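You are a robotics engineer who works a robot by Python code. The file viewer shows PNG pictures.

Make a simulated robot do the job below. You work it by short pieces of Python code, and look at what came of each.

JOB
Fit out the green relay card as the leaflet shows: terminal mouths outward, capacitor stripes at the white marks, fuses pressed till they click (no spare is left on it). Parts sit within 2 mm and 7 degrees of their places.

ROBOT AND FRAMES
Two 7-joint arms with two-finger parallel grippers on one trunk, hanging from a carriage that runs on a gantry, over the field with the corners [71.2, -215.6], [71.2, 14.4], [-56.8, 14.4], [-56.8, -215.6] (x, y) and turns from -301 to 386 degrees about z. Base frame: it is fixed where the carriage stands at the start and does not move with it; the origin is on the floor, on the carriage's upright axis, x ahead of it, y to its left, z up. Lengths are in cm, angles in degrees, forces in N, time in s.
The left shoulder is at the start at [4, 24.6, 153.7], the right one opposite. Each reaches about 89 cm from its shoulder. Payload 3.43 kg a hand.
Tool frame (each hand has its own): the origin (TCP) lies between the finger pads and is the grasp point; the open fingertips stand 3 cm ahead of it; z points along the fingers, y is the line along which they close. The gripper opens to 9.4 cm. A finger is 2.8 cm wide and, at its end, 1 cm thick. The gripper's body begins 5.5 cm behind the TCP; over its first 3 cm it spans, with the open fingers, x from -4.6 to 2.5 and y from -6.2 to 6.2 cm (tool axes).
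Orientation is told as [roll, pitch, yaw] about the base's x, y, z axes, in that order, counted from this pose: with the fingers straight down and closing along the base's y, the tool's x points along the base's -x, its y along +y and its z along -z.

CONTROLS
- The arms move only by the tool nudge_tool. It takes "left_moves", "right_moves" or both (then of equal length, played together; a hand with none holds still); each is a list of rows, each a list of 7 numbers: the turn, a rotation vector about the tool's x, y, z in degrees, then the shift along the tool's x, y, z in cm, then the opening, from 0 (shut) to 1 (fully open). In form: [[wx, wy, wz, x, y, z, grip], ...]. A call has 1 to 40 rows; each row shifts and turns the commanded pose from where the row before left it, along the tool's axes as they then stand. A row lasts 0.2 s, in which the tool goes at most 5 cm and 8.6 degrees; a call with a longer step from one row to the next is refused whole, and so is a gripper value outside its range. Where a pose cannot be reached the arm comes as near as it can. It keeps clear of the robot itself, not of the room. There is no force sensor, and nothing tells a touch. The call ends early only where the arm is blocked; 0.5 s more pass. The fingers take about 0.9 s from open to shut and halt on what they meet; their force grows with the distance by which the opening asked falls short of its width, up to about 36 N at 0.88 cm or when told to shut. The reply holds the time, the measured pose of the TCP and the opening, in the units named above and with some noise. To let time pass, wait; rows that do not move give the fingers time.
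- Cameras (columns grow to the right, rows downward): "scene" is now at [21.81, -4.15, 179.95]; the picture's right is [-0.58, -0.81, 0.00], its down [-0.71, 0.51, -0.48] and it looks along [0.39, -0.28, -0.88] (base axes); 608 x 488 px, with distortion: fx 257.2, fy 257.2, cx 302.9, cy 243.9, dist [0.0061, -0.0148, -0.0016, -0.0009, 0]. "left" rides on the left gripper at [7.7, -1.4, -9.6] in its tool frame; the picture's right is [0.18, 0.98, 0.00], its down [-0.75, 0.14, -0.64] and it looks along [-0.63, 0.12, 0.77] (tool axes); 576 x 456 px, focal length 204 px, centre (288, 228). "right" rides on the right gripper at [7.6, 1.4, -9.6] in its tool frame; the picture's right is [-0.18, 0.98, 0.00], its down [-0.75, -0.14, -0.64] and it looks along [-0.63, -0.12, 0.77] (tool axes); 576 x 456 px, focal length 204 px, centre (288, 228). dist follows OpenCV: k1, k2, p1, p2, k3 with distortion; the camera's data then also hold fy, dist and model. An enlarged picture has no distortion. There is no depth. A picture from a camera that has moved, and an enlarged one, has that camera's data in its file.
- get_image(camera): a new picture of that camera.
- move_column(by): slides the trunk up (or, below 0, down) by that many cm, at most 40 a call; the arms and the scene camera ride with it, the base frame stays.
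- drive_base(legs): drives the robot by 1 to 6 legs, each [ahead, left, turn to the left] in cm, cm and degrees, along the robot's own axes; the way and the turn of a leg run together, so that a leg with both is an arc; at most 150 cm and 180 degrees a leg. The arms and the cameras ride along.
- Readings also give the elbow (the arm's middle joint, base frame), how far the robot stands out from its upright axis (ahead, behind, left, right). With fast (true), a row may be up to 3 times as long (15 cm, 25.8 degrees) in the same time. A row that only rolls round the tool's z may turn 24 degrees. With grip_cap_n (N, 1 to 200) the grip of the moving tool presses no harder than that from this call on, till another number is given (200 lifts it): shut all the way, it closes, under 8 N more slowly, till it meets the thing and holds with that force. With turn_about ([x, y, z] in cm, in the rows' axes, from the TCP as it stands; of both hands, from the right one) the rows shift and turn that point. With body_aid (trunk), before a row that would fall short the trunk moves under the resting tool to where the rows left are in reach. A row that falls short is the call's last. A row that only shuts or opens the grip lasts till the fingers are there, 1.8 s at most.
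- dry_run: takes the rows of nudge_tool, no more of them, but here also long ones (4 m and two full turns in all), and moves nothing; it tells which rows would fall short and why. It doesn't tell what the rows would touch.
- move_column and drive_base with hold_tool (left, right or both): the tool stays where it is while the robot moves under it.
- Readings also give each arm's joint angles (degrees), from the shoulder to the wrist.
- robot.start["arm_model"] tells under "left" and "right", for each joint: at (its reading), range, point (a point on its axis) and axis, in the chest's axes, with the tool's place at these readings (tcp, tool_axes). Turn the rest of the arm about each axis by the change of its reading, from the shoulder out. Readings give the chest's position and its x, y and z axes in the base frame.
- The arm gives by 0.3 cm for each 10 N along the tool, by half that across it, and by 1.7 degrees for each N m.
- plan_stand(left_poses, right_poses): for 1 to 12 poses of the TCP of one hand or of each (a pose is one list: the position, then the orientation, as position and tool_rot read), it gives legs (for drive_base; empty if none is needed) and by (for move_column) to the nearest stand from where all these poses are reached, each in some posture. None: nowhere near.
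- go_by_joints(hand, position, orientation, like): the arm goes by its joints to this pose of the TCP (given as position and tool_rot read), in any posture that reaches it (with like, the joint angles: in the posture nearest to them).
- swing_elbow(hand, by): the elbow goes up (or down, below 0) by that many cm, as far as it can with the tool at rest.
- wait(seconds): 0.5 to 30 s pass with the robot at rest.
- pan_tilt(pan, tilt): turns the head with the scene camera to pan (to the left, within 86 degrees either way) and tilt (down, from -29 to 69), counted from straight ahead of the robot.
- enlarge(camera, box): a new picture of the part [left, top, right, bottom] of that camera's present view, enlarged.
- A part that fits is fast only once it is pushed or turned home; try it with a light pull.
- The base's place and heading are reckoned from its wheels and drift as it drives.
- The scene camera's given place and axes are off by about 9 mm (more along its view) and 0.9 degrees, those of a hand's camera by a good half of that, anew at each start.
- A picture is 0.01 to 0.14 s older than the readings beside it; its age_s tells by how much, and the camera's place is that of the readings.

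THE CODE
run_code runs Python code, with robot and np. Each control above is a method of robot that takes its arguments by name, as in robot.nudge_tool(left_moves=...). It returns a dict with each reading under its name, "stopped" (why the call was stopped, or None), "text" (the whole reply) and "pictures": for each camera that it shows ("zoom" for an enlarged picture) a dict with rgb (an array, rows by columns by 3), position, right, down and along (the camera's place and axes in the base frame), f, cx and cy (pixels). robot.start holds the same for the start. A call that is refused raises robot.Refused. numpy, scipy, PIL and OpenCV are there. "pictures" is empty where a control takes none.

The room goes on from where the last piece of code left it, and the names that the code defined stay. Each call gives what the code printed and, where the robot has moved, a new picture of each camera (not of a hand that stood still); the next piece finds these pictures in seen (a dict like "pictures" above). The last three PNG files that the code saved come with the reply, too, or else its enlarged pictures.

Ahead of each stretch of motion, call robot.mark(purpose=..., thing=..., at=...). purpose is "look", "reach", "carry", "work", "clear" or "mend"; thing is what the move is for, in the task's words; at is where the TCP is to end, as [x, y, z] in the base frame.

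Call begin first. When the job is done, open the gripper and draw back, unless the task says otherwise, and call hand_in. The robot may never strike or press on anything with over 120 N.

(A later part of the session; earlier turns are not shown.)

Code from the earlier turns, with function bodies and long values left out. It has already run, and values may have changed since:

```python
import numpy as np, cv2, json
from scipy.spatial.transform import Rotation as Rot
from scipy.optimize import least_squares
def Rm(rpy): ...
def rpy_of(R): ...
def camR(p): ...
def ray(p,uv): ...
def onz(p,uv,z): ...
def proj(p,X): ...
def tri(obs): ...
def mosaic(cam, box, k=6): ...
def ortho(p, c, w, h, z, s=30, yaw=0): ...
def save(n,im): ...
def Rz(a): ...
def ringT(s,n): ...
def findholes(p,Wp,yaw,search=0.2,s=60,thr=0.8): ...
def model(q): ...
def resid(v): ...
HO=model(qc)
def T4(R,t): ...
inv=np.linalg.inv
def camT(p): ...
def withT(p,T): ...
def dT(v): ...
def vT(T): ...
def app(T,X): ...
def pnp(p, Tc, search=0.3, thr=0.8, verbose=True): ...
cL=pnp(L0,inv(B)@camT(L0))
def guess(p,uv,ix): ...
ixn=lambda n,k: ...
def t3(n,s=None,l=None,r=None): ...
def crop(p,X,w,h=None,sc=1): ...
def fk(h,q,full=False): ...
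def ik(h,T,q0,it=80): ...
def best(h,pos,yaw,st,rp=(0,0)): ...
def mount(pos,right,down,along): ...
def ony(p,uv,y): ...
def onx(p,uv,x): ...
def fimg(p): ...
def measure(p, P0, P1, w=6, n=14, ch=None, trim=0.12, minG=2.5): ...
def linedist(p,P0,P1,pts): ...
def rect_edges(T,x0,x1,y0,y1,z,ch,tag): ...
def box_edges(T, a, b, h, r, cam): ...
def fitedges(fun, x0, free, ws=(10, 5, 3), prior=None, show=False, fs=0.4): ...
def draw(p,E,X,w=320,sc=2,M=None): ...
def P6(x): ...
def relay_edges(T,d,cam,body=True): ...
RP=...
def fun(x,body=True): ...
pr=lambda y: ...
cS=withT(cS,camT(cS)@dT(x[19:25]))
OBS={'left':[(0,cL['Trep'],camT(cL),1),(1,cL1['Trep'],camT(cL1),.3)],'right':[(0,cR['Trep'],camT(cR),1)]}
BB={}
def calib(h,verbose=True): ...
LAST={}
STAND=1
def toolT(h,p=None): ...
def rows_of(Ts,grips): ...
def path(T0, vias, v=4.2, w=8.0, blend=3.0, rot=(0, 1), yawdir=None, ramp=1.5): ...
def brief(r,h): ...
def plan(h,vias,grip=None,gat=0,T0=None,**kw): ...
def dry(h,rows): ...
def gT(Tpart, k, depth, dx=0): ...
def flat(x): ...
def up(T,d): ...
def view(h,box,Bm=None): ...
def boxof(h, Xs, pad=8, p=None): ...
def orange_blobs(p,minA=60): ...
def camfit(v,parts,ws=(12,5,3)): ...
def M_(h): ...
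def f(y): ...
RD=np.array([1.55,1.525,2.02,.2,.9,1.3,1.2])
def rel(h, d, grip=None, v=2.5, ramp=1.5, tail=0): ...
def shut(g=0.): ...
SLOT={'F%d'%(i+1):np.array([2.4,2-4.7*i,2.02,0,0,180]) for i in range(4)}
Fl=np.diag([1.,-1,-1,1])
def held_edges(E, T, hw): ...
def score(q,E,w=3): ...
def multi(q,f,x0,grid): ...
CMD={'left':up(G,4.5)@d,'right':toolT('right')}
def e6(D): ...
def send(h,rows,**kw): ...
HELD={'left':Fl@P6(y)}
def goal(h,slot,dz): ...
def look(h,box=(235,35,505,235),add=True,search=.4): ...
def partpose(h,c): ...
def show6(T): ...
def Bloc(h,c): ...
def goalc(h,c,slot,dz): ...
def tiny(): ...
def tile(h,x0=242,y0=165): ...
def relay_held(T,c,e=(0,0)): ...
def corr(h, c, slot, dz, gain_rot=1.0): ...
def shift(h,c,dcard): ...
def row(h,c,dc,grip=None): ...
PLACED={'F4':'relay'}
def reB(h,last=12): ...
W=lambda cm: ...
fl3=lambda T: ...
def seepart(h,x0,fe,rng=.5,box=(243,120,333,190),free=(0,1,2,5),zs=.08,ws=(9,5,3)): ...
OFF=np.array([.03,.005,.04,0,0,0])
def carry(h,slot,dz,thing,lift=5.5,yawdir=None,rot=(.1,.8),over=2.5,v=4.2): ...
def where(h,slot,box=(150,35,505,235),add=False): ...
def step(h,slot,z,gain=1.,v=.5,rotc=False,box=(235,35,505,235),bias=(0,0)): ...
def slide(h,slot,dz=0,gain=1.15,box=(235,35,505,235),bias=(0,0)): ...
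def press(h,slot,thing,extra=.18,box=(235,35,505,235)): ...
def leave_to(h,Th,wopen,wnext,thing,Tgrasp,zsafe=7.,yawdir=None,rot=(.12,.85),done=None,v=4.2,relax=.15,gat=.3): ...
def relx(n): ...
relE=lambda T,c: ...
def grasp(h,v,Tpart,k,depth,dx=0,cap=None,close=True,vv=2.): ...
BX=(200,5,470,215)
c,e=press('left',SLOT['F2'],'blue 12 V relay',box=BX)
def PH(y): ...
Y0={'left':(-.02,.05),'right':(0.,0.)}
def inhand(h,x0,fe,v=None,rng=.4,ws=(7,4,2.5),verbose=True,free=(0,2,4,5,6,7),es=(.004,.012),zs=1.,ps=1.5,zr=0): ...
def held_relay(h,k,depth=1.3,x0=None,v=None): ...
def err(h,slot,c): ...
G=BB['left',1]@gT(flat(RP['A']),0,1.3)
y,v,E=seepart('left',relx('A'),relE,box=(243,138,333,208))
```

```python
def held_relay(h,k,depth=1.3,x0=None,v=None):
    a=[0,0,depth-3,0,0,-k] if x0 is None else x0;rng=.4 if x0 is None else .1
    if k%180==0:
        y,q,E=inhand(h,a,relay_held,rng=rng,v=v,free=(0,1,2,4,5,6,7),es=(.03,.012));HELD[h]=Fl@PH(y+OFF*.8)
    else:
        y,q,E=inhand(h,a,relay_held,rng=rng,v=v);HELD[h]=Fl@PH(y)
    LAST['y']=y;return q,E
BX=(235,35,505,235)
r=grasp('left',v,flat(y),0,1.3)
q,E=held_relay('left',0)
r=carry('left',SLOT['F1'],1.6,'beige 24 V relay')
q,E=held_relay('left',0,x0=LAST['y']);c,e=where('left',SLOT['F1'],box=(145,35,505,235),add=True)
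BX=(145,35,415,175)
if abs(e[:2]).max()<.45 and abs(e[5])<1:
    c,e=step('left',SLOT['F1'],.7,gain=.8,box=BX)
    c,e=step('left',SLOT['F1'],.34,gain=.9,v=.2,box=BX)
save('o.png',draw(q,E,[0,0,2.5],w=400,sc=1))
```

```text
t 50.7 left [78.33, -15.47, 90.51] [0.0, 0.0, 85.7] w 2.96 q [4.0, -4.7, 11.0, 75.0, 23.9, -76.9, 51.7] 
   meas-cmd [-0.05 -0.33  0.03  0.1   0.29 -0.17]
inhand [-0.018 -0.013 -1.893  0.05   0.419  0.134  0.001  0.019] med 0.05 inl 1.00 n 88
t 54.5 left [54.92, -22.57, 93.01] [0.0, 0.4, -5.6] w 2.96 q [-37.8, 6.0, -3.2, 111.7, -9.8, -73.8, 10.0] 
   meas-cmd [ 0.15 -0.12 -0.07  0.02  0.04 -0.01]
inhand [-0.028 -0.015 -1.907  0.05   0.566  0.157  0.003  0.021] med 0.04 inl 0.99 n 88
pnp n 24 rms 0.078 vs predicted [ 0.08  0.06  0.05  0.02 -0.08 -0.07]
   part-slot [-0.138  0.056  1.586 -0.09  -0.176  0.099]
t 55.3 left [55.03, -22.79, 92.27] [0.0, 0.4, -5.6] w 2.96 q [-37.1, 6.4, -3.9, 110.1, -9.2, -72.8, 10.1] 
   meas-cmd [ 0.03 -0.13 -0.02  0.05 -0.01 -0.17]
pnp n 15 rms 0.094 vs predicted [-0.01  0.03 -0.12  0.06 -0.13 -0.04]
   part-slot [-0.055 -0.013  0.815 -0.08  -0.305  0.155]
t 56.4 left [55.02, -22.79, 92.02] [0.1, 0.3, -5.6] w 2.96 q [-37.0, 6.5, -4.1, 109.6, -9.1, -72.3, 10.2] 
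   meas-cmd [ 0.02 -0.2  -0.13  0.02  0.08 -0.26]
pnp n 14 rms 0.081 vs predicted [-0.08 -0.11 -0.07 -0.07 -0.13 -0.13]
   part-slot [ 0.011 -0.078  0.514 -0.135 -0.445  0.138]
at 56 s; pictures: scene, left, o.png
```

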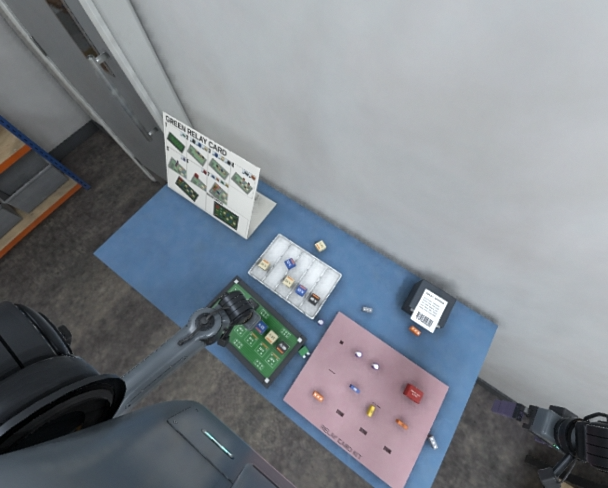

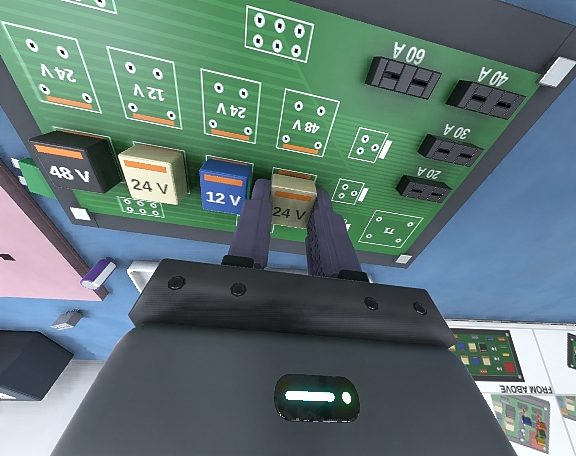

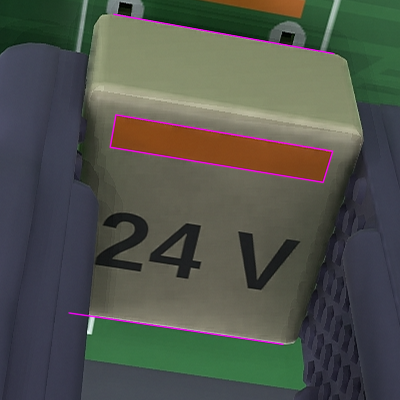

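```python
def seat(h,slot,thing,box,zin=.43,tries=4,extra=.15,bias=(0,0)):
    e=LAST['e']
    for i in range(tries):
        if e[2]<zin: break
        if abs(e[:2]).max()>.3: print('too far off');return False
        c,e=slide(h,slot,dz=-.04 if abs(e[:2]).max()>.035 else -.12,gain=1.1,box=box,bias=bias)
    if e[2]>=zin: print('NOT IN');return False
    c,e=press(h,slot,thing,extra=extra,box=box);return e[2]<.07
BX=(55,5,415,215)
ok=seat('left',SLOT['F1'],'beige 24 V relay',BX);print(ok)
save('o.png',crop(LAST['c'],[1.85,2,0.5],500,300,1.1))
```

```text
t 57.1 left [55.02, -22.78, 92.02] [0.0, 0.3, -5.6] w 2.96 q [-37.0, 6.4, -4.0, 109.6, -9.2, -72.3, 10.1] 
   meas-cmd [ 0.05 -0.2  -0.12  0.01  0.01 -0.3 ]
pnp n 31 rms 0.094 vs predicted [ 0.03 -0.09 -0.06 -0.08 -0.1  -0.11]
   part-slot [ 0.016 -0.072  0.504 -0.164 -0.342  0.137]
t 57.8 left [55.0, -22.8, 91.72] [-0.1, 0.2, -5.7] w 2.96 q [-36.9, 6.2, -3.5, 109.2, -9.5, -72.1, 9.9] 
   meas-cmd [ 0.21 -0.19 -0.06 -0.05 -0.22 -0.16]
pnp n 31 rms 0.098 vs predicted [ 0.06  0.02 -0.    0.15 -0.13 -0.11]
   part-slot [-0.023  0.024  0.293 -0.212 -0.274  0.098]
t 58.5 left [54.91, -22.69, 91.45] [0.0, 0.1, -5.7] w 2.96 q [-36.7, 6.5, -4.0, 108.6, -9.1, -71.5, 10.1] 
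   meas-cmd [ 0.17 -0.39 -0.02 -0.02 -0.18 -0.46]
pnp n 30 rms 0.096 vs predicted [ 0.17  0.06 -0.    0.09 -0.19  0.01]
   part-slot [-0.027  0.021  0.005 -0.164 -0.364  0.087]
True
at 59 s; pictures: scene, left, o.png
```

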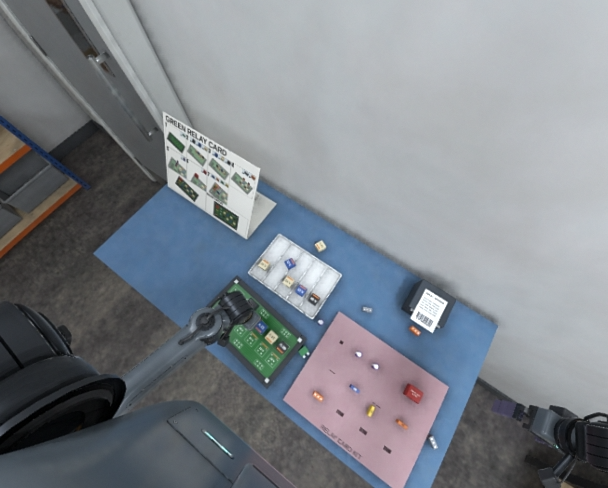

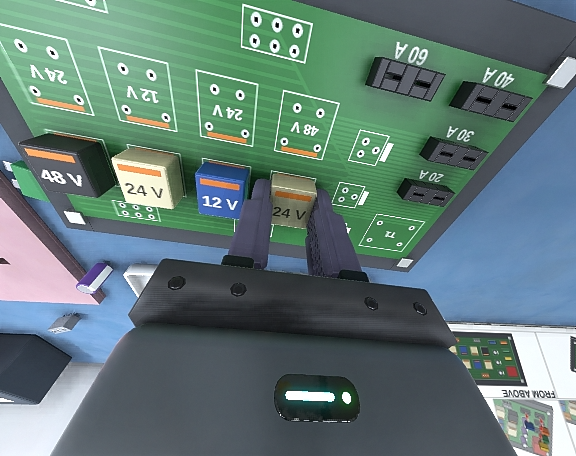

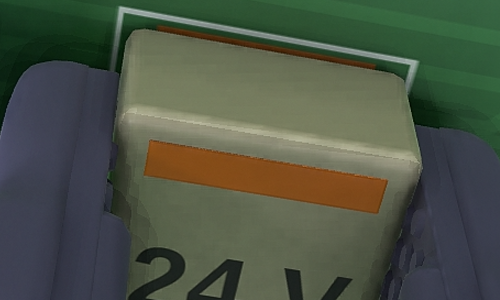

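```python
PLACED['F1']='relay'
# reference texture of the bare card (60 px/cm, x up, y left) and extra landmarks
TS=60;TEX=ortho(cL,[0,0],32,18,0,s=TS)[...,0].astype(np.float32);TEX2=ortho(cS,[0,0],32,18,0,s=TS)[...,0].astype(np.float32)
def texpatch(x,y,n,tex=TEX):
    u=(np.arange(n)-(n-1)/2)/60;U,Vv=np.meshgrid(u,u)
    return cv2.remap(tex,(-(y+U)*TS+16*TS-.5).astype(np.float32),(-(x+Vv)*TS+9*TS-.5).astype(np.float32),cv2.INTER_CUBIC)
LM=[]
def corners(cx,cy,a,b): return [(cx+i*a,cy+j*b) for i in(1,-1) for j in(1,-1)]
for i in range(4): LM+=corners(2.4,2-4.7*i,1.69,1.64)+corners(-2.4,2-4.7*i,1.69,1.64)
for cx in(6.2,-6.2):
    for cy in(-.4,-9.8):LM+=corners(cx,cy,.74,1.64)
LM+=corners(4.6,11.6,1.84,2.19)+corners(1.6,6.4,.99,.99)+corners(-2,6.4,.99,.99)+[(4.21,5.41),(6.19,5.41),(4.21,7.39)]
LM+=[(1.6+s,7.75) for s in(.6,-.6)]+[(-2+s,7.75) for s in(.6,-.6)]+[(4.6,7.75)]
for (tx,ty) in[(-1.0,11.65),(-3.92,11.65),(-6.82,11.65),(-6.82,6.45)]: LM+=[(tx,ty+.62),(tx,ty+.15),(tx,ty-.62)]
LM+=[(4.6,11.6)]
LM=np.array([(a,b,0) for a,b in LM]);LT=[texpatch(a,b,41) for a,b,_ in LM]
def findlm(p,search=.08,thr=.88):
    s=60;n=41;m=int(search*s);N=n+2*m;g=p['g'];u=(np.arange(N)-(N-1)/2)/s;U,Vv=np.meshgrid(u,u);Gd=np.stack([Vv,U,0*U],-1).reshape(-1,3);out=[]
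    for i,w in enumerate(LM):
        if (w-p['position'])@p['along']<1: continue
        uv=proj(p,w+Gd).reshape(N,N,2).astype(np.float32)
        if uv.min()<2 or uv[...,0].max()>g.shape[1]-3 or uv[...,1].max()>g.shape[0]-3: continue
        pa=cv2.GaussianBlur(cv2.remap(g,uv[...,0],uv[...,1],cv2.INTER_CUBIC),(0,0),1.2)
        c=cv2.matchTemplate(pa,cv2.GaussianBlur(LT[i],(0,0),.8),cv2.TM_CCOEFF_NORMED);a,b=np.unravel_index(c.argmax(),c.shape)
        if c[a,b]<thr or min(a,b)==0 or max(a,b)==2*m: continue
        da=.5*(c[a-1,b]-c[a+1,b])/(c[a-1,b]-2*c[a,b]+c[a+1,b]);db=.5*(c[a,b-1]-c[a,b+1])/(c[a,b-1]-2*c[a,b]+c[a,b+1])
        q=proj(p,w+np.array([(a+da-m)/s,(b+db-m)/s,0]))[0];out.append((i,q[0],q[1],c[a,b]))
    return np.array(out).reshape(-1,4)
def pnp2(v,T0,search=.45):
    q=withT(v,T0);q['g']=v['rgb'][...,0].astype(np.float32);pri=lambda T:e6(inv(T0)@T)/[.15,.15,.15,.15,.15,.15]*.15
    for se in(search,.08):
        h=findholes(q,HO,0,search=se,thr=.75);l=findlm(q,search=se,thr=.9)
        X=np.r_[HO[h[:,0].astype(int)],LM[l[:,0].astype(int)]];uv=np.r_[h[:,1:3],l[:,1:3]];wt=np.r_[np.ones(len(h)),np.full(len(l),.4)]
        if len(X)<3: return None
        if se==search:
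            off=onz(q,uv,0)-X;md=np.median(off,0);ok=np.linalg.norm(off-md,axis=1)<.15;X,uv,wt=X[ok],uv[ok],wt[ok]
        Tq=camT(q)
        s=least_squares(lambda d:np.r_[((proj(withT(q,Tq@dT(d)),X)-uv)*wt[:,None]).ravel(),pri(Tq@dT(d))],np.zeros(6),loss='soft_l1',f_scale=.2)
        q=withT(q,Tq@dT(s.x))
    q['holes']=h;q['lm']=l;q['rms']=np.std(s.fun[:-6]);return q
def look(h,box=(235,35,505,235),add=True,search=.45):
    v=view(h,list(box));T0=camT(v);c=pnp2(v,T0,search)
    print('pnp holes',len(c['holes']),'marks',len(c['lm']),'rms %.3f'%c['rms'],'vs predicted',e6(inv(T0)@camT(c)).round(2))
    if add:OBS[h].append((STAND,c['Trep'],camT(c),1))
    return c
c0=LAST['c'];c1=pnp2(c0,camT(c0));print(len(c1['holes']),len(c1['lm']),c1['rms'],err('left',SLOT['F1'],c1))
l=c1['lm'];print(np.abs(proj(c0,LM[l[:,0].astype(int)])-l[:,1:3]).mean(0))
# check the placed relays from this view
for n in('F2','F3','F4'):
    fimg(c1);yy,inf=fitedges(lambda y:[(c1,relay_edges(P6(y),RD,c1['position'],body=False))],SLOT[n],[0,1,2,5],ws=(6,3));print(n,(yy-SLOT[n]).round(2),inf['med'])
G=BB['left',1]@gT(flat(RP['B']),180,1.3);print(fl3(G),rpy_of(G[:3,:3]))
r=leave_to('left',up(G,4),3.6,4.6,'beige 24 V relay',G,zsafe=5.5,done='beige 24 V relay',relax=.25)
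y,v,E=seepart('left',relx('B'),relE,box=(243,138,333,208))
save('o.png',draw(v,E,y[:3],w=400,sc=1))
```

```text
30 33 0.11120576335718511 [-0.027  0.021  0.005 -0.166 -0.367  0.086]
[0.157 0.081]
F2 [0.01 0.02 0.01 0.   0.   0.04] 0.239759431331698
F3 [-0.01  0.02  0.    0.    0.    0.15] 0.08497512944492064
F4 [-0.11  0.19  0.21  0.    0.    0.25] 0.10705678659223491
[71.9, -14.8, 90.4] [0.    0.    0.244]
t 59.6 left [54.91, -22.63, 91.61] [0.3, 0.6, -5.7] w 3.58 q [-36.6, 7.1, -4.6, 108.8, -8.4, -72.1, 10.3] 
   meas-cmd [-0.36  0.12 -0.07  0.27 -0.02 -0.2 ]
t 61.8 left [71.64, -14.79, 94.55] [0.1, 0.1, 0.3] w 4.56 q [-10.2, -1.2, 14.0, 95.1, -14.3, -84.9, 0.7] 
   meas-cmd [-0.06  0.01 -0.13  0.29 -0.   -0.24]
seen [18.481 11.501  1.342  0.     0.     5.436] off [ 0.   -0.04  0.18  0.    0.   -0.38] med 0.29 inl 0.81 n 120
at 62 s; pictures: scene, left, o.png
```

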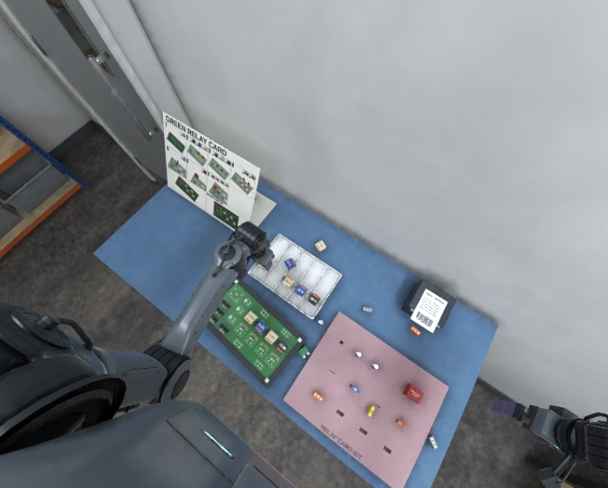

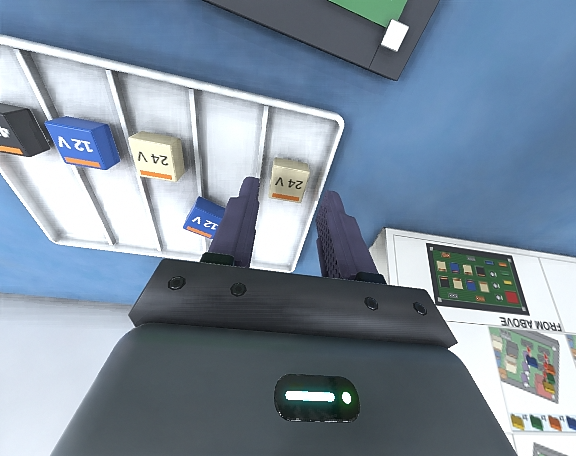

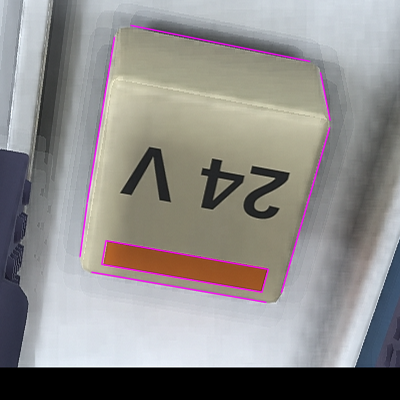

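```python
def seepart(h,x0,fe,rng=.5,box=(243,138,333,208),free=(0,1,5),zs=.08,ws=(9,5,3),v=None):
    v=v or view(h,list(box));fimg(v);x0=np.array(x0,float)
    f=lambda y:[(v,fe(P6(y),v['position']))]
    g=np.arange(-rng,rng+.01,.1);y=multi(v,f,x0,[np.array([a,b,0,0,0,0]) for a in g for b in g])
    y,inf=fitedges(f,y,free,ws=ws,prior=lambda y:np.r_[(y[2]-x0[2])/zs*.5])
    print('seen',y,'off',(y-x0).round(2),'med %.2f inl %.2f n %d'%(inf['med'],inf['inl'],inf['n']));LAST['fit']=inf
    return y,v,f(y)[0][1]
def relay_held(T,c,e=(0,0)):
    d=RD+np.array([e[1],e[1],e[1],0,-e[0],e[0],e[0]])
    E=held_edges(relay_edges(T,d,c),T,1.5)
    for k,(a,b,ch) in E.items():
        if k[0]=='s' and max(a[0],b[0])<0 and a[1]*np.sign(c[1])>1 and b[1]*np.sign(c[1])>1:E[k]=(a,b,'hide')
    return E
def held_relay(h,k,depth=1.3,x0=None,v=None):
    a=[0,0,depth-3,0,0,-k] if x0 is None else x0;rng=.4 if x0 is None else .1
    if k==0:
        y,q,E=inhand(h,a,relay_held,rng=rng,v=v,free=(0,1,2,4,5,6,7),es=(.03,.012));HELD[h]=Fl@PH(y+OFF*.8)
    else:
        y,q,E=inhand(h,a,relay_held,rng=rng,v=v);HELD[h]=Fl@PH(y)
    LAST['y']=y;return q,E
y,v,E=seepart('left',relx('B'),relE,v=v)
r=grasp('left',v,flat(y),180,1.3)
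q,E=held_relay('left',180)
r=carry('left',SLOT['N2'],1.6,'beige 24 V relay',over=3.2)
BX=(145,35,505,235)
q,E=held_relay('left',180,x0=LAST['y']);c,e=where('left',SLOT['N2'],box=BX,add=True)
save('o.png',draw(q,E,[0,0,2.5],w=400,sc=1))
```

```text
seen [18.584 11.512  1.162  0.     0.     5.601] off [ 0.1  -0.03  0.    0.    0.   -0.21] med 0.45 inl 0.73 n 112
t 64.0 left [71.99, -14.7, 90.48] [0.5, -0.1, 0.1] w 2.98 q [-8.4, 1.3, 11.3, 86.5, -12.6, -78.1, 1.4] 
   meas-cmd [-0.47  0.04 -0.26  0.02  0.2  -0.29]
inhand [  -0.005   -0.013   -1.905    0.05    -0.666 -179.286    0.003    0.016] med 0.08 inl 1.00 n 78
t 66.6 left [49.32, -27.0, 93.21] [0.1, -0.7, -6.0] w 2.98 q [-41.9, 19.6, -21.8, 114.9, 3.8, -68.7, 19.4] 
   meas-cmd [-0.11 -0.17 -0.28  0.18 -0.07 -0.06]
inhand [  -0.01    -0.013   -1.935    0.05     0.659 -179.317    0.001    0.026] med 0.06 inl 1.00 n 78
pnp holes 31 marks 46 rms 0.172 vs predicted [ 0.01 -0.02 -0.03 -0.   -0.13 -0.13]
   part-slot [-0.349 -0.104  1.635  0.054 -1.488  0.264]
at 67 s; pictures: scene, left, o.png
```

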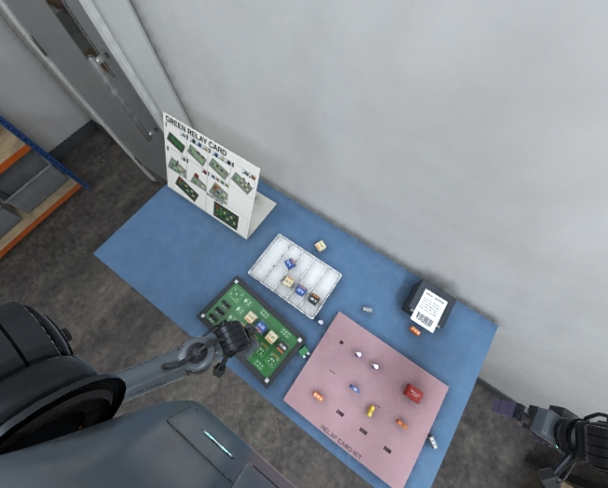

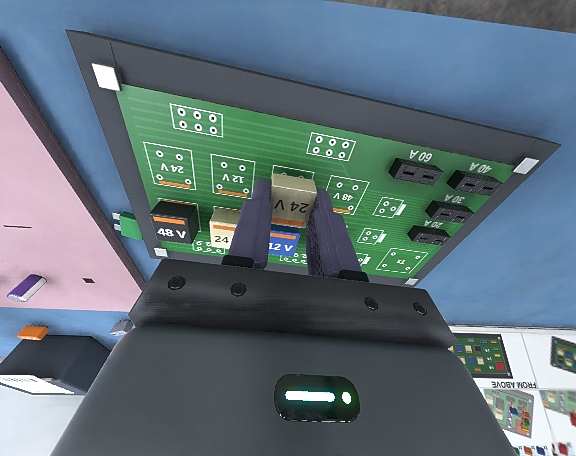

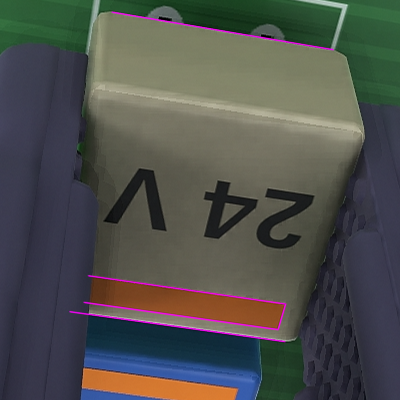

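```python
TIP={'left':2.5,'right':2.5}
def err(h,slot,c):
    P=partpose(h,c);S=P6(slot);t=[0,0,-TIP[h]]
    return np.r_[app(P,t)-app(S,t),Rot.from_matrix(P[:3,:3]@S[:3,:3].T).as_euler('xyz',degrees=True)]
def where(h,slot,box=(150,35,505,235),add=False):
    c=look(h,box=box,add=add);e=err(h,slot,c)
    print('   part-slot',e.round(3));LAST['c']=c;LAST['e']=e;return c,e
def held_relay(h,k,depth=1.3,x0=None,v=None,p0=.2):
    a=np.array([0,0,depth-3,0,0,-k],float) if x0 is None else np.array(x0);rng=.4 if x0 is None else .1;a[4]=p0
    if k==0:
        y,q,E=inhand(h,a,relay_held,rng=rng,v=v,free=(0,1,2,4,5,6,7),es=(.03,.012),ps=.2);HELD[h]=Fl@PH(y+OFF*.8)
    else:
        y,q,E=inhand(h,a,relay_held,rng=rng,v=v,ps=.1);HELD[h]=Fl@PH(y)
    LAST['y']=y;return q,E
q,E=held_relay('left',180,x0=LAST['y']);LAST['e']=err('left',SLOT['N2'],c);print(LAST['e'])
BX=(145,105,505,235)
c,e=step('left',SLOT['N2'],.7,gain=.85,box=BX)
c,e=step('left',SLOT['N2'],.34,gain=.9,v=.2,box=BX)
ok=seat('left',SLOT['N2'],'beige 24 V relay',BX);print(ok)
save('o.png',crop(LAST['c'],[-3,-2.7,0.5],500,300,1.1))
```

```text
inhand [  -0.019   -0.013   -1.94     0.05     0.391 -179.281    0.003    0.026] med 0.07 inl 1.00 n 78
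[-0.286 -0.102  1.63   0.056 -1.22   0.301]
t 67.6 left [49.86, -27.04, 92.22] [0.1, -0.7, -6.0] w 2.98 q [-40.9, 18.7, -21.3, 113.0, 3.0, -68.0, 19.2] 
   meas-cmd [-0.17 -0.27 -0.23  0.11 -0.01 -0.21]
pnp holes 25 marks 44 rms 0.169 vs predicted [ 0.04 -0.03 -0.12 -0.04 -0.05  0.05]
   part-slot [ 0.196  0.027  0.769  0.044 -1.311  0.304]
t 68.6 left [49.67, -26.93, 92.05] [0.2, -0.7, -6.0] w 2.98 q [-40.9, 18.7, -21.3, 112.4, 3.0, -67.5, 19.2] 
   meas-cmd [-0.08 -0.12 -0.25 -0.11 -0.11 -0.21]
pnp holes 26 marks 40 rms 0.163 vs predicted [-0.09 -0.06 -0.04  0.12 -0.18 -0.16]
   part-slot [ 0.004  0.017  0.435  0.012 -1.282  0.246]
t 69.3 left [49.71, -26.99, 91.75] [0.3, -0.9, -6.0] w 2.98 q [-40.6, 18.9, -21.8, 111.9, 3.5, -67.1, 19.3] 
   meas-cmd [-0.22 -0.37 -0.39  0.   -0.11 -0.24]
pnp holes 26 marks 39 rms 0.170 vs predicted [ 0.04 -0.12  0.01  0.11 -0.13  0.05]
   part-slot [ 0.05   0.009  0.202  0.104 -1.405  0.313]
t 70.0 left [49.76, -27.03, 91.55] [0.3, -0.6, -6.0] w 2.98 q [-40.4, 18.6, -21.7, 111.3, 3.2, -67.0, 19.2] 
   meas-cmd [-0.25 -0.1  -0.3   0.   -0.04 -0.26]
pnp holes 25 marks 37 rms 0.171 vs predicted [-0.04 -0.12 -0.08  0.04 -0.08 -0.02]
   part-slot [ 0.054  0.009 -0.038  0.1   -1.222  0.287]
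True
at 70 s; pictures: scene, left, o.png
```

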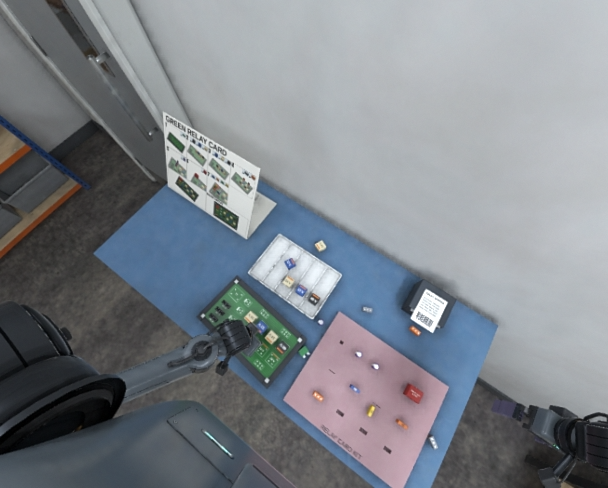

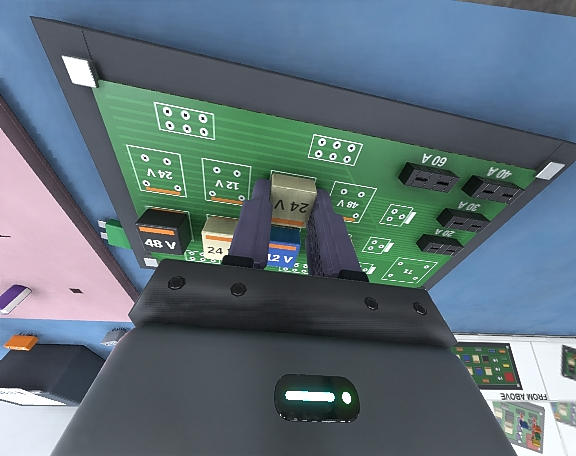

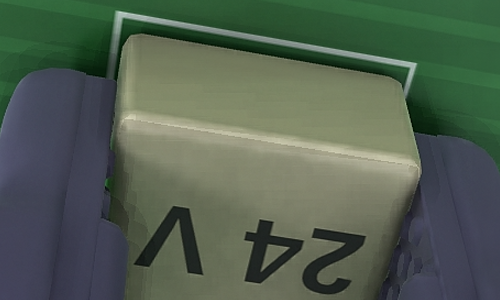

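```python
PLACED['N2']='relay'
def held_relay(h,k,depth=1.3,x0=None,v=None,p0=.2):
    a=np.array([0,0,depth-3,0,0,-k],float) if x0 is None else np.array(x0);rng=.4 if x0 is None else .1;a[4]=p0
    y,q,E=inhand(h,a,relay_held,rng=rng,v=v,ps=.1);HELD[h]=Fl@PH(y+np.array([.03,0,.045,0,0,0]))
    LAST['y']=y;return q,E
def first_bias(h,f=.6):
    c=LAST['c'];Tt=camT(c)@inv(M_(h));return f*(Tt[:3,:3]@(inv(CMD[h])@toolT(h))[:3,3])[:2]
def relay_cycle(n,slot,thing,prev,BX):
    G=BB['left',1]@gT(flat(RP[n]),180,1.3)
    r=leave_to('left',up(G,4),3.6,4.4,thing,G,zsafe=5.5,done=prev,relax=.2)
    if r is None or r['stopped']:return False
    y,v,E=seepart('left',relx(n),relE);im1=draw(v,E,y[:3],w=320,sc=.9)
    if LAST['fit']['inl']<.6 or abs(y-relx(n))[:2].max()>.5: save('o.png',im1);return False
    r=grasp('left',v,flat(y),180,1.35)
    q,E=held_relay('left',180)
    if not 2.85<r['left_width']<3.1: save('o.png',draw(q,E,[0,0,2.5],w=400,sc=1));return False
    r=carry('left',SLOT[slot],1.6,thing,over=3.2)
    q,E=held_relay('left',180,x0=LAST['y']);c,e=where('left',SLOT[slot],box=BX,add=True);im2=draw(q,E,[0,0,2.5],w=320,sc=.8)
    if abs(e[:2]).max()>.45 or abs(e[5])>1: save('o.png',np.hstack([im1,im2]));return False
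    c,e=step('left',SLOT[slot],.7,gain=.9,box=BX,bias=first_bias('left'))
    c,e=step('left',SLOT[slot],.34,gain=.9,v=.2,box=BX)
    ok=seat('left',SLOT[slot],thing,BX,zin=.45)
    save('o.png',np.hstack([im1,im2,crop(LAST['c'],np.r_[SLOT[slot][:2],.7],400,320,1.)]))
    if ok:PLACED[slot]='relay'
    return ok
print(relay_cycle('D','N4','beige 24 V relay','beige 24 V relay',(235,105,505,235)))
```

```text
t 71.1 left [49.66, -27.02, 91.56] [0.2, -0.7, -6.2] w 3.58 q [-40.5, 18.5, -21.5, 111.5, 2.9, -67.1, 19.1] 
   meas-cmd [-0.06  0.04  0.08  0.06 -0.16 -0.08]
t 73.4 left [71.94, -25.54, 94.65] [-0.1, 0.1, 0.0] w 4.38 q [-10.8, 1.5, -5.9, 95.6, -5.1, -84.9, 11.1] 
   meas-cmd [ 0.08  0.14  0.26 -0.01 -0.01 -0.09]
seen [19.723  0.764  1.157  0.     0.     4.849] off [ 0.14 -0.04  0.    0.    0.   -1.  ] med 0.53 inl 0.78 n 121
t 75.3 left [72.0, -25.63, 90.28] [0.2, -0.1, -0.4] w 3.0 q [-8.9, 2.3, -7.2, 87.2, -4.3, -78.0, 11.5] 
   meas-cmd [-0.05  0.02 -0.21  0.    0.06 -0.06]
inhand [  -0.06    -0.013   -1.643    0.05    -0.01  -180.136    0.001    0.012] med 0.08 inl 1.00 n 78
t 78.0 left [48.76, -36.44, 92.76] [0.3, 0.1, -5.1] w 3.0 q [-23.0, 26.7, -52.4, 109.6, 13.2, -75.0, 39.1] 
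   meas-cmd [-0.24 -0.01 -0.35 -0.   -0.08  0.02]
inhand [  -0.074   -0.013   -1.673    0.05     0.988 -180.106    0.001    0.022] med 0.06 inl 1.00 n 78
pnp holes 21 marks 25 rms 0.054 vs predicted [ 0.04 -0.   -0.07 -0.03  0.   -0.07]
   part-slot [ 0.018 -0.111  1.601  0.188 -0.981  0.433]
t 78.9 left [48.72, -36.43, 91.89] [0.3, 0.1, -5.1] w 3.0 q [-23.0, 26.0, -52.0, 107.8, 12.8, -73.8, 38.9] 
   meas-cmd [-0.2   0.07 -0.4  -0.1  -0.11 -0.09]
pnp holes 21 marks 23 rms 0.056 vs predicted [-0.01  0.01  0.04 -0.03 -0.18 -0.08]
   part-slot [-0.041 -0.107  0.708  0.238 -0.924  0.4  ]
t 79.9 left [48.79, -36.35, 91.65] [0.1, 0.0, -5.5] w 3.0 q [-23.3, 25.9, -51.4, 107.4, 12.2, -73.1, 38.6] 
   meas-cmd [-0.08 -0.02  0.06 -0.02 -0.03 -0.2 ]
pnp holes 21 marks 22 rms 0.058 vs predicted [-0.05  0.12 -0.04 -0.1  -0.14 -0.05]
   part-slot [-0.008  0.023  0.452  0.149 -1.058  0.072]
t 80.6 left [48.77, -36.37, 91.45] [0.2, 0.0, -5.6] w 3.0 q [-23.2, 25.8, -51.5, 107.1, 12.2, -73.0, 38.6] 
   meas-cmd [-0.26 -0.07  0.12 -0.03 -0.11 -0.3 ]
pnp holes 21 marks 21 rms 0.060 vs predicted [ 0.03 -0.05 -0.08  0.03 -0.21  0.08]
   part-slot [ 0.008  0.007  0.282  0.166 -1.054 -0.07 ]
t 81.3 left [48.78, -36.27, 91.22] [0.0, 0.0, -5.6] w 3.0 q [-23.6, 25.4, -50.7, 106.6, 11.6, -72.4, 38.4] 
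   meas-cmd [-0.01 -0.09  0.12  0.01 -0.14 -0.28]
pnp holes 21 marks 20 rms 0.060 vs predicted [ 0.07 -0.02 -0.02  0.05 -0.05 -0.03]
   part-slot [ 0.007  0.01   0.011 -0.024 -1.024 -0.093]
True
at 81 s; pictures: scene, left, o.png
```

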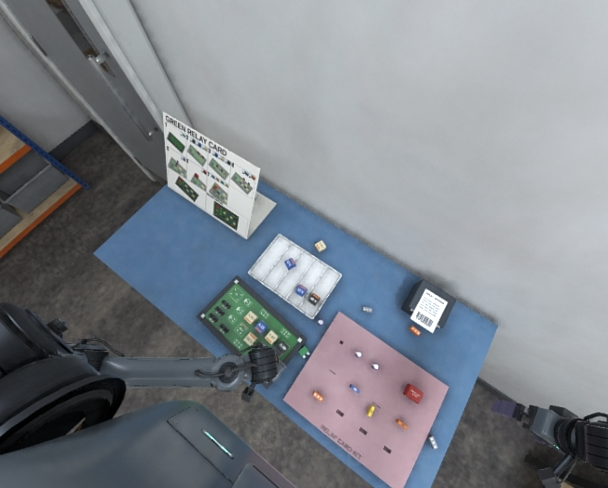

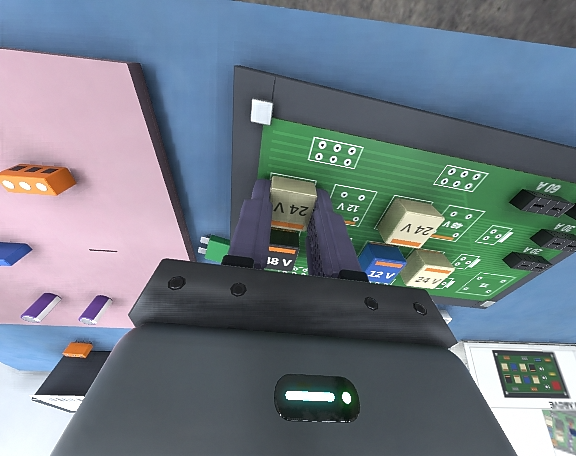

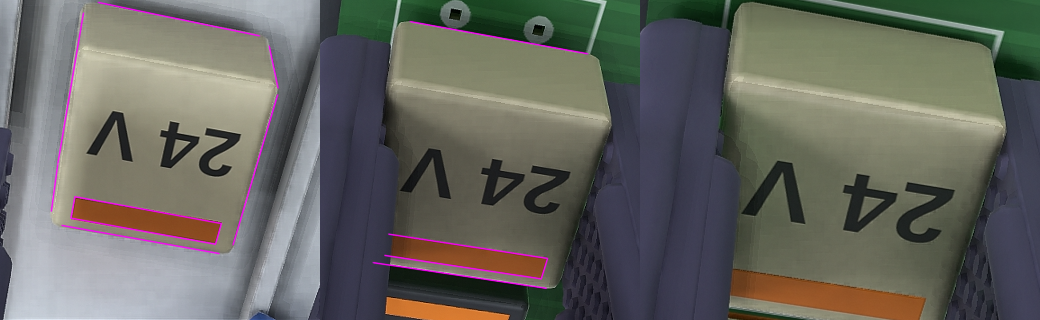

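```python
print(relay_cycle('H','N3','blue 12 V relay','beige 24 V relay',(205,105,565,235)))
```

```text
t 82.4 left [48.57, -36.14, 91.1] [0.0, 0.0, -5.6] w 3.6 q [-23.7, 25.6, -50.6, 106.7, 11.6, -72.3, 38.4] 
   meas-cmd [-0.06 -0.05  0.15  0.09 -0.01 -0.17]
t 84.7 left [71.76, -31.05, 94.48] [0.1, 0.2, 0.5] w 4.39 q [-8.7, 2.7, -16.2, 93.9, -0.4, -85.1, 17.4] 
   meas-cmd [-0.16  0.11  0.03  0.06 -0.09 -0.09]
seen [20.386 -4.546  1.149  0.     0.     5.411] off [ 0.26 -0.    0.    0.    0.   -0.65] med 0.53 inl 0.80 n 120
t 86.7 left [72.1, -31.03, 90.36] [-0.3, -0.1, 0.0] w 2.97 q [-7.0, 1.9, -15.5, 85.6, -1.0, -78.2, 16.6] 
   meas-cmd [ 0.05 -0.15 -0.34 -0.08 -0.03 -0.17]
inhand [   0.058   -0.013   -1.753    0.05    -0.762 -179.908    0.007    0.015] med 0.06 inl 1.00 n 78
t 89.2 left [49.19, -31.8, 92.93] [0.2, -0.4, -5.5] w 2.97 q [-32.1, 26.3, -38.6, 112.7, 8.3, -71.9, 32.1] 
   meas-cmd [-0.09  0.34 -0.27 -0.07 -0.25 -0.02]
inhand [   0.052   -0.013   -1.781    0.05     0.48  -179.884    0.005    0.026] med 0.07 inl 1.00 n 78
pnp holes 24 marks 35 rms 0.147 vs predicted [-0.21 -0.17  0.02  0.23 -0.07 -0.05]
   part-slot [ 0.042 -0.076  1.623  0.006 -1.124  0.164]
t 90.0 left [49.26, -31.85, 92.11] [0.2, -0.4, -5.5] w 2.97 q [-31.7, 25.8, -38.7, 111.0, 8.2, -70.7, 32.0] 
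   meas-cmd [-0.13  0.31 -0.09  0.05 -0.05 -0.02]
pnp holes 20 marks 34 rms 0.154 vs predicted [-0.11 -0.09 -0.13 -0.02  0.   -0.2 ]
   part-slot [-0.092 -0.188  0.841 -0.    -1.072  0.159]
t 91.9 left [49.38, -31.59, 91.65] [0.1, -0.3, -5.6] w 2.97 q [-32.2, 25.1, -37.2, 110.3, 6.9, -70.0, 31.8] 
   meas-cmd [ 0.1   0.31 -0.04  0.02 -0.07 -0.22]
pnp holes 19 marks 33 rms 0.159 vs predicted [-0.12 -0.05 -0.1   0.05 -0.11 -0.07]
   part-slot [ 0.009  0.017  0.363 -0.184 -1.071  0.108]
t 92.6 left [49.26, -31.53, 91.27] [0.1, -0.7, -5.5] w 2.97 q [-31.7, 25.4, -38.0, 109.6, 7.5, -69.2, 31.9] 
   meas-cmd [-0.08  0.   -0.02  0.16 -0.02 -0.48]
pnp holes 19 marks 31 rms 0.163 vs predicted [-0.16 -0.16 -0.17 -0.01 -0.09  0.05]
   part-slot [ 0.005  0.018  0.039 -0.112 -1.443  0.07 ]
True
at 93 s; pictures: scene, left, o.png
```

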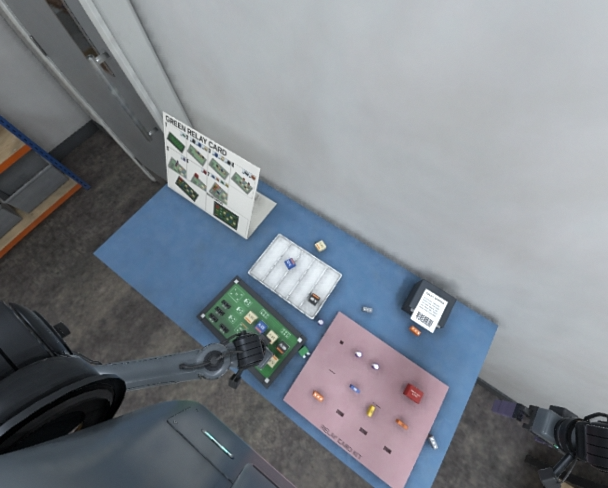

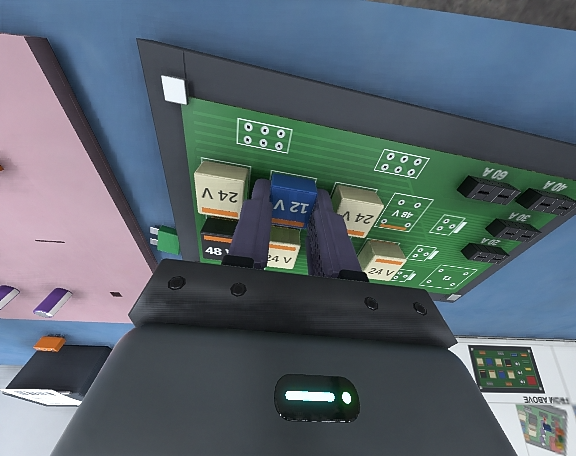

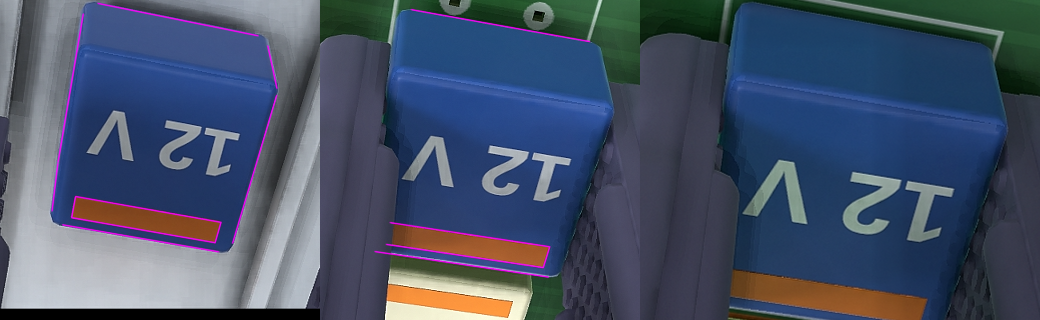

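```python
first_bias.__defaults__=(.3,)
print(relay_cycle('I','N1','black 48 V relay','blue 12 V relay',(85,105,445,235)))
```

```text
t 93.7 left [49.29, -31.6, 91.27] [0.1, -0.7, -5.5] w 3.59 q [-31.8, 25.3, -37.8, 109.5, 7.3, -69.1, 31.9] 
   meas-cmd [-0.03 -0.02 -0.09  0.   -0.06 -0.15]
t 95.9 left [71.85, -36.37, 94.38] [-0.1, 0.1, 0.1] w 4.39 q [-5.6, 2.4, -24.7, 91.2, 1.9, -85.2, 23.1] 
   meas-cmd [-0.11  0.03  0.18  0.03  0.07 -0.21]
seen [20.93  -9.865  1.136  0.     0.     5.075] off [ 0.25  0.04  0.    0.    0.   -0.93] med 0.50 inl 0.76 n 114
t 97.9 left [72.11, -36.68, 90.5] [-0.5, -0.1, -0.4] w 2.96 q [-4.1, 1.2, -24.1, 82.9, 1.2, -78.4, 22.4] 
   meas-cmd [ 0.41 -0.23  0.16  0.16 -0.2  -0.56]
inhand [   0.058   -0.013   -1.92     0.05    -0.938 -180.223    0.006    0.015] med 0.07 inl 0.95 n 78
t 100.6 left [50.09, -22.18, 93.29] [0.0, -0.9, -5.4] w 2.96 q [-46.0, 9.2, -4.7, 115.3, -7.7, -67.6, 11.6] 
   meas-cmd [ 0.04 -0.11  0.02 -0.13 -0.12 -0.14]
inhand [   0.052   -0.013   -1.917    0.05    -1.483 -180.226    0.009    0.003] med 0.10 inl 0.95 n 78
pnp holes 15 marks 27 rms 0.163 vs predicted [ 0.11 -0.06 -0.    0.15 -0.2  -0.12]
   part-slot [-0.159 -0.038  1.7   -0.109  0.539 -0.065]
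t 101.8 left [50.32, -22.25, 92.07] [0.0, -0.9, -5.4] w 2.96 q [-44.9, 9.3, -4.9, 113.1, -7.4, -66.5, 11.5] 
   meas-cmd [-0.05  0.01  0.09  0.07  0.07 -0.11]
pnp holes 12 marks 25 rms 0.165 vs predicted [ 0.07 -0.09 -0.13  0.01 -0.07 -0.1 ]
   part-slot [-0.045  0.027  0.725 -0.118  0.585 -0.045]
t 102.6 left [50.38, -22.24, 91.9] [0.0, -0.6, -5.4] w 2.96 q [-44.6, 9.2, -5.0, 112.7, -7.5, -66.6, 11.5] 
   meas-cmd [ 0.14  0.22  0.03  0.06  0.04 -0.42]
pnp holes 11 marks 23 rms 0.174 vs predicted [-0.   -0.03  0.04 -0.   -0.13  0.02]
   part-slot [ 0.038 -0.015  0.537 -0.146  0.76  -0.094]
t 103.3 left [50.39, -22.24, 91.9] [0.0, -0.6, -5.4] w 2.96 q [-44.6, 9.2, -5.0, 112.7, -7.5, -66.6, 11.5] 
   meas-cmd [ 0.14  0.21  0.02  0.01  0.02 -0.46]
pnp holes 12 marks 23 rms 0.172 vs predicted [ 0.01 -0.05  0.01  0.01 -0.13  0.02]
   part-slot [ 0.044 -0.013  0.537 -0.171  0.755 -0.063]
t 104.0 left [50.38, -22.23, 91.9] [-0.1, -0.8, -5.4] w 2.96 q [-44.7, 9.2, -4.9, 112.7, -7.6, -66.4, 11.5] 
   meas-cmd [ 0.16  0.06  0.09 -0.06 -0.07 -0.38]
pnp holes 12 marks 23 rms 0.174 vs predicted [ 0.05 -0.   -0.02  0.08 -0.05 -0.08]
   part-slot [ 0.048 -0.014  0.536 -0.18   0.647 -0.085]
t 104.7 left [50.37, -22.23, 91.91] [0.0, -0.9, -5.4] w 2.96 q [-44.8, 9.3, -5.1, 112.8, -7.3, -66.2, 11.5] 
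   meas-cmd [ 0.1  -0.04  0.04 -0.11 -0.09 -0.42]
pnp holes 12 marks 23 rms 0.174 vs predicted [ 0.08 -0.07 -0.07  0.1  -0.05 -0.08]
   part-slot [ 0.046 -0.012  0.537 -0.215  0.57  -0.044]
t 105.4 left [50.35, -22.23, 91.91] [-0.1, -1.1, -5.4] w 2.96 q [-44.9, 9.3, -5.0, 112.8, -7.4, -65.9, 11.5] 
   meas-cmd [ 0.08 -0.15  0.05 -0.24 -0.14 -0.67]
pnp holes 9 marks 22 rms 0.124 vs predicted [-0.12 -0.18 -0.19  0.2  -0.3   0.01]
   part-slot [ 0.038 -0.013  0.553 -0.304  0.219 -0.038]
NOT IN
False
at 105 s; pictures: scene, left, o.png
```

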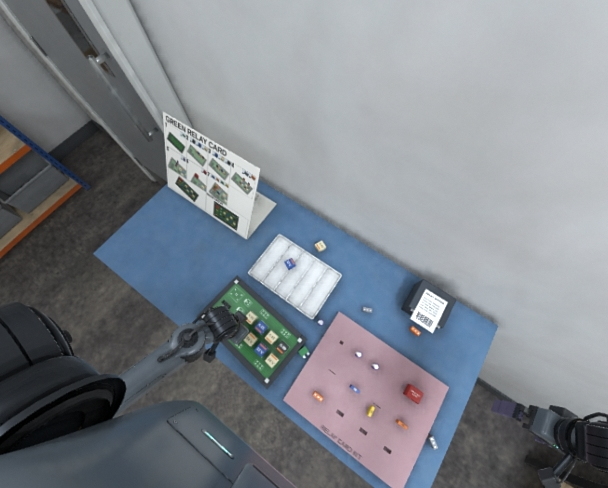

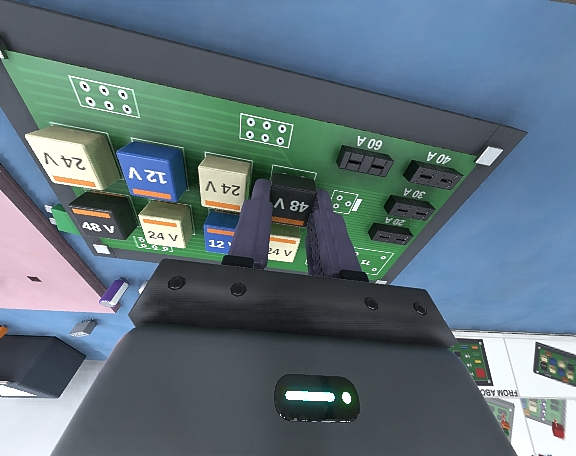

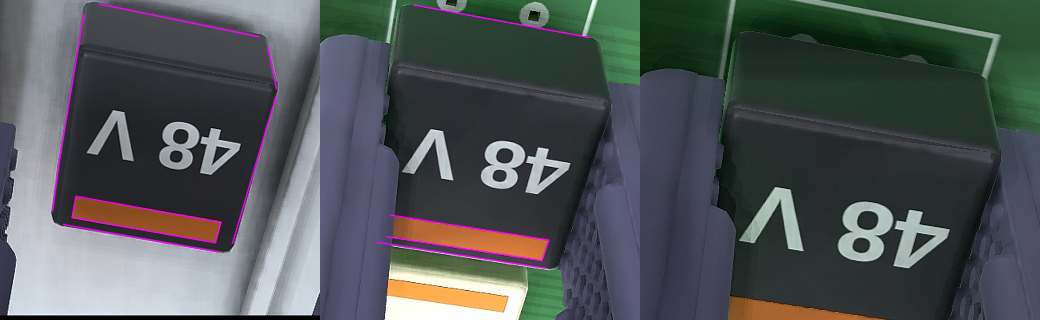

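```python
BX=(55,65,445,235)
c=LAST['c'];r=send('left',[row('left',c,[.02,0,.11]),row('left',c,[.02,0,.11]),row('left',c,[0,0,0])])
c,e=where('left',SLOT['N1'],box=BX)
tiny()
```

```text
t 106.1 left [50.29, -22.32, 91.89] [0.0, -1.1, -5.4] w 2.96 q [-45.0, 9.5, -5.2, 112.7, -7.1, -65.8, 11.5] 
   meas-cmd [ 0.01 -0.19  0.09 -0.03  0.05 -0.11]
pnp holes 21 marks 34 rms 0.185 vs predicted [ 0.01 -0.05 -0.08 -0.03 -0.12 -0.15]
   part-slot [-0.085  0.001  0.424 -0.104  0.351 -0.068]
at 106 s; pictures: scene, o.png
```

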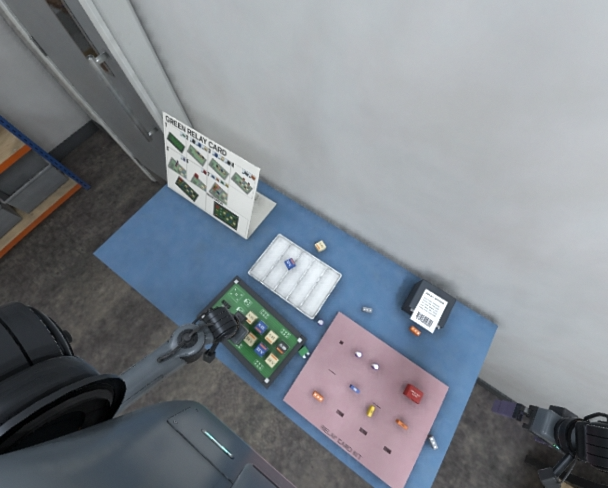

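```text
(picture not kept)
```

```python
def press(h,slot,thing,extra=.18,box=(235,35,505,235),lat=(0,0)):
    c,e=LAST['c'],LAST['e'];dz=-(e[2]+extra)
    robot.mark(purpose='work',thing=thing,at=fl3(up(CMD[h],dz)))
    send(h,[row(h,c,[lat[0],lat[1],dz/2]),row(h,c,[0,0,dz/2]),row(h,c,[0,0,0])])
    return where(h,slot,box=box)
c,e=press('left',SLOT['N1'],'black 48 V relay',extra=.12,box=BX,lat=(.06,0))
save('o.png',crop(c,[-2.4,2,.7],400,320,1.))
```

```text
t 106.8 left [50.22, -22.29, 91.43] [-0.1, -0.6, -5.6] w 2.96 q [-44.4, 9.2, -5.0, 111.7, -7.5, -65.8, 11.4] 
   meas-cmd [ 0.07  0.13  0.17  0.07 -0.03 -0.28]
pnp holes 21 marks 32 rms 0.196 vs predicted [ 0.   -0.08 -0.13  0.05 -0.05 -0.09]
   part-slot [-0.08   0.005  0.055 -0.213  0.652 -0.128]
at 107 s; pictures: scene, left, o.png
```

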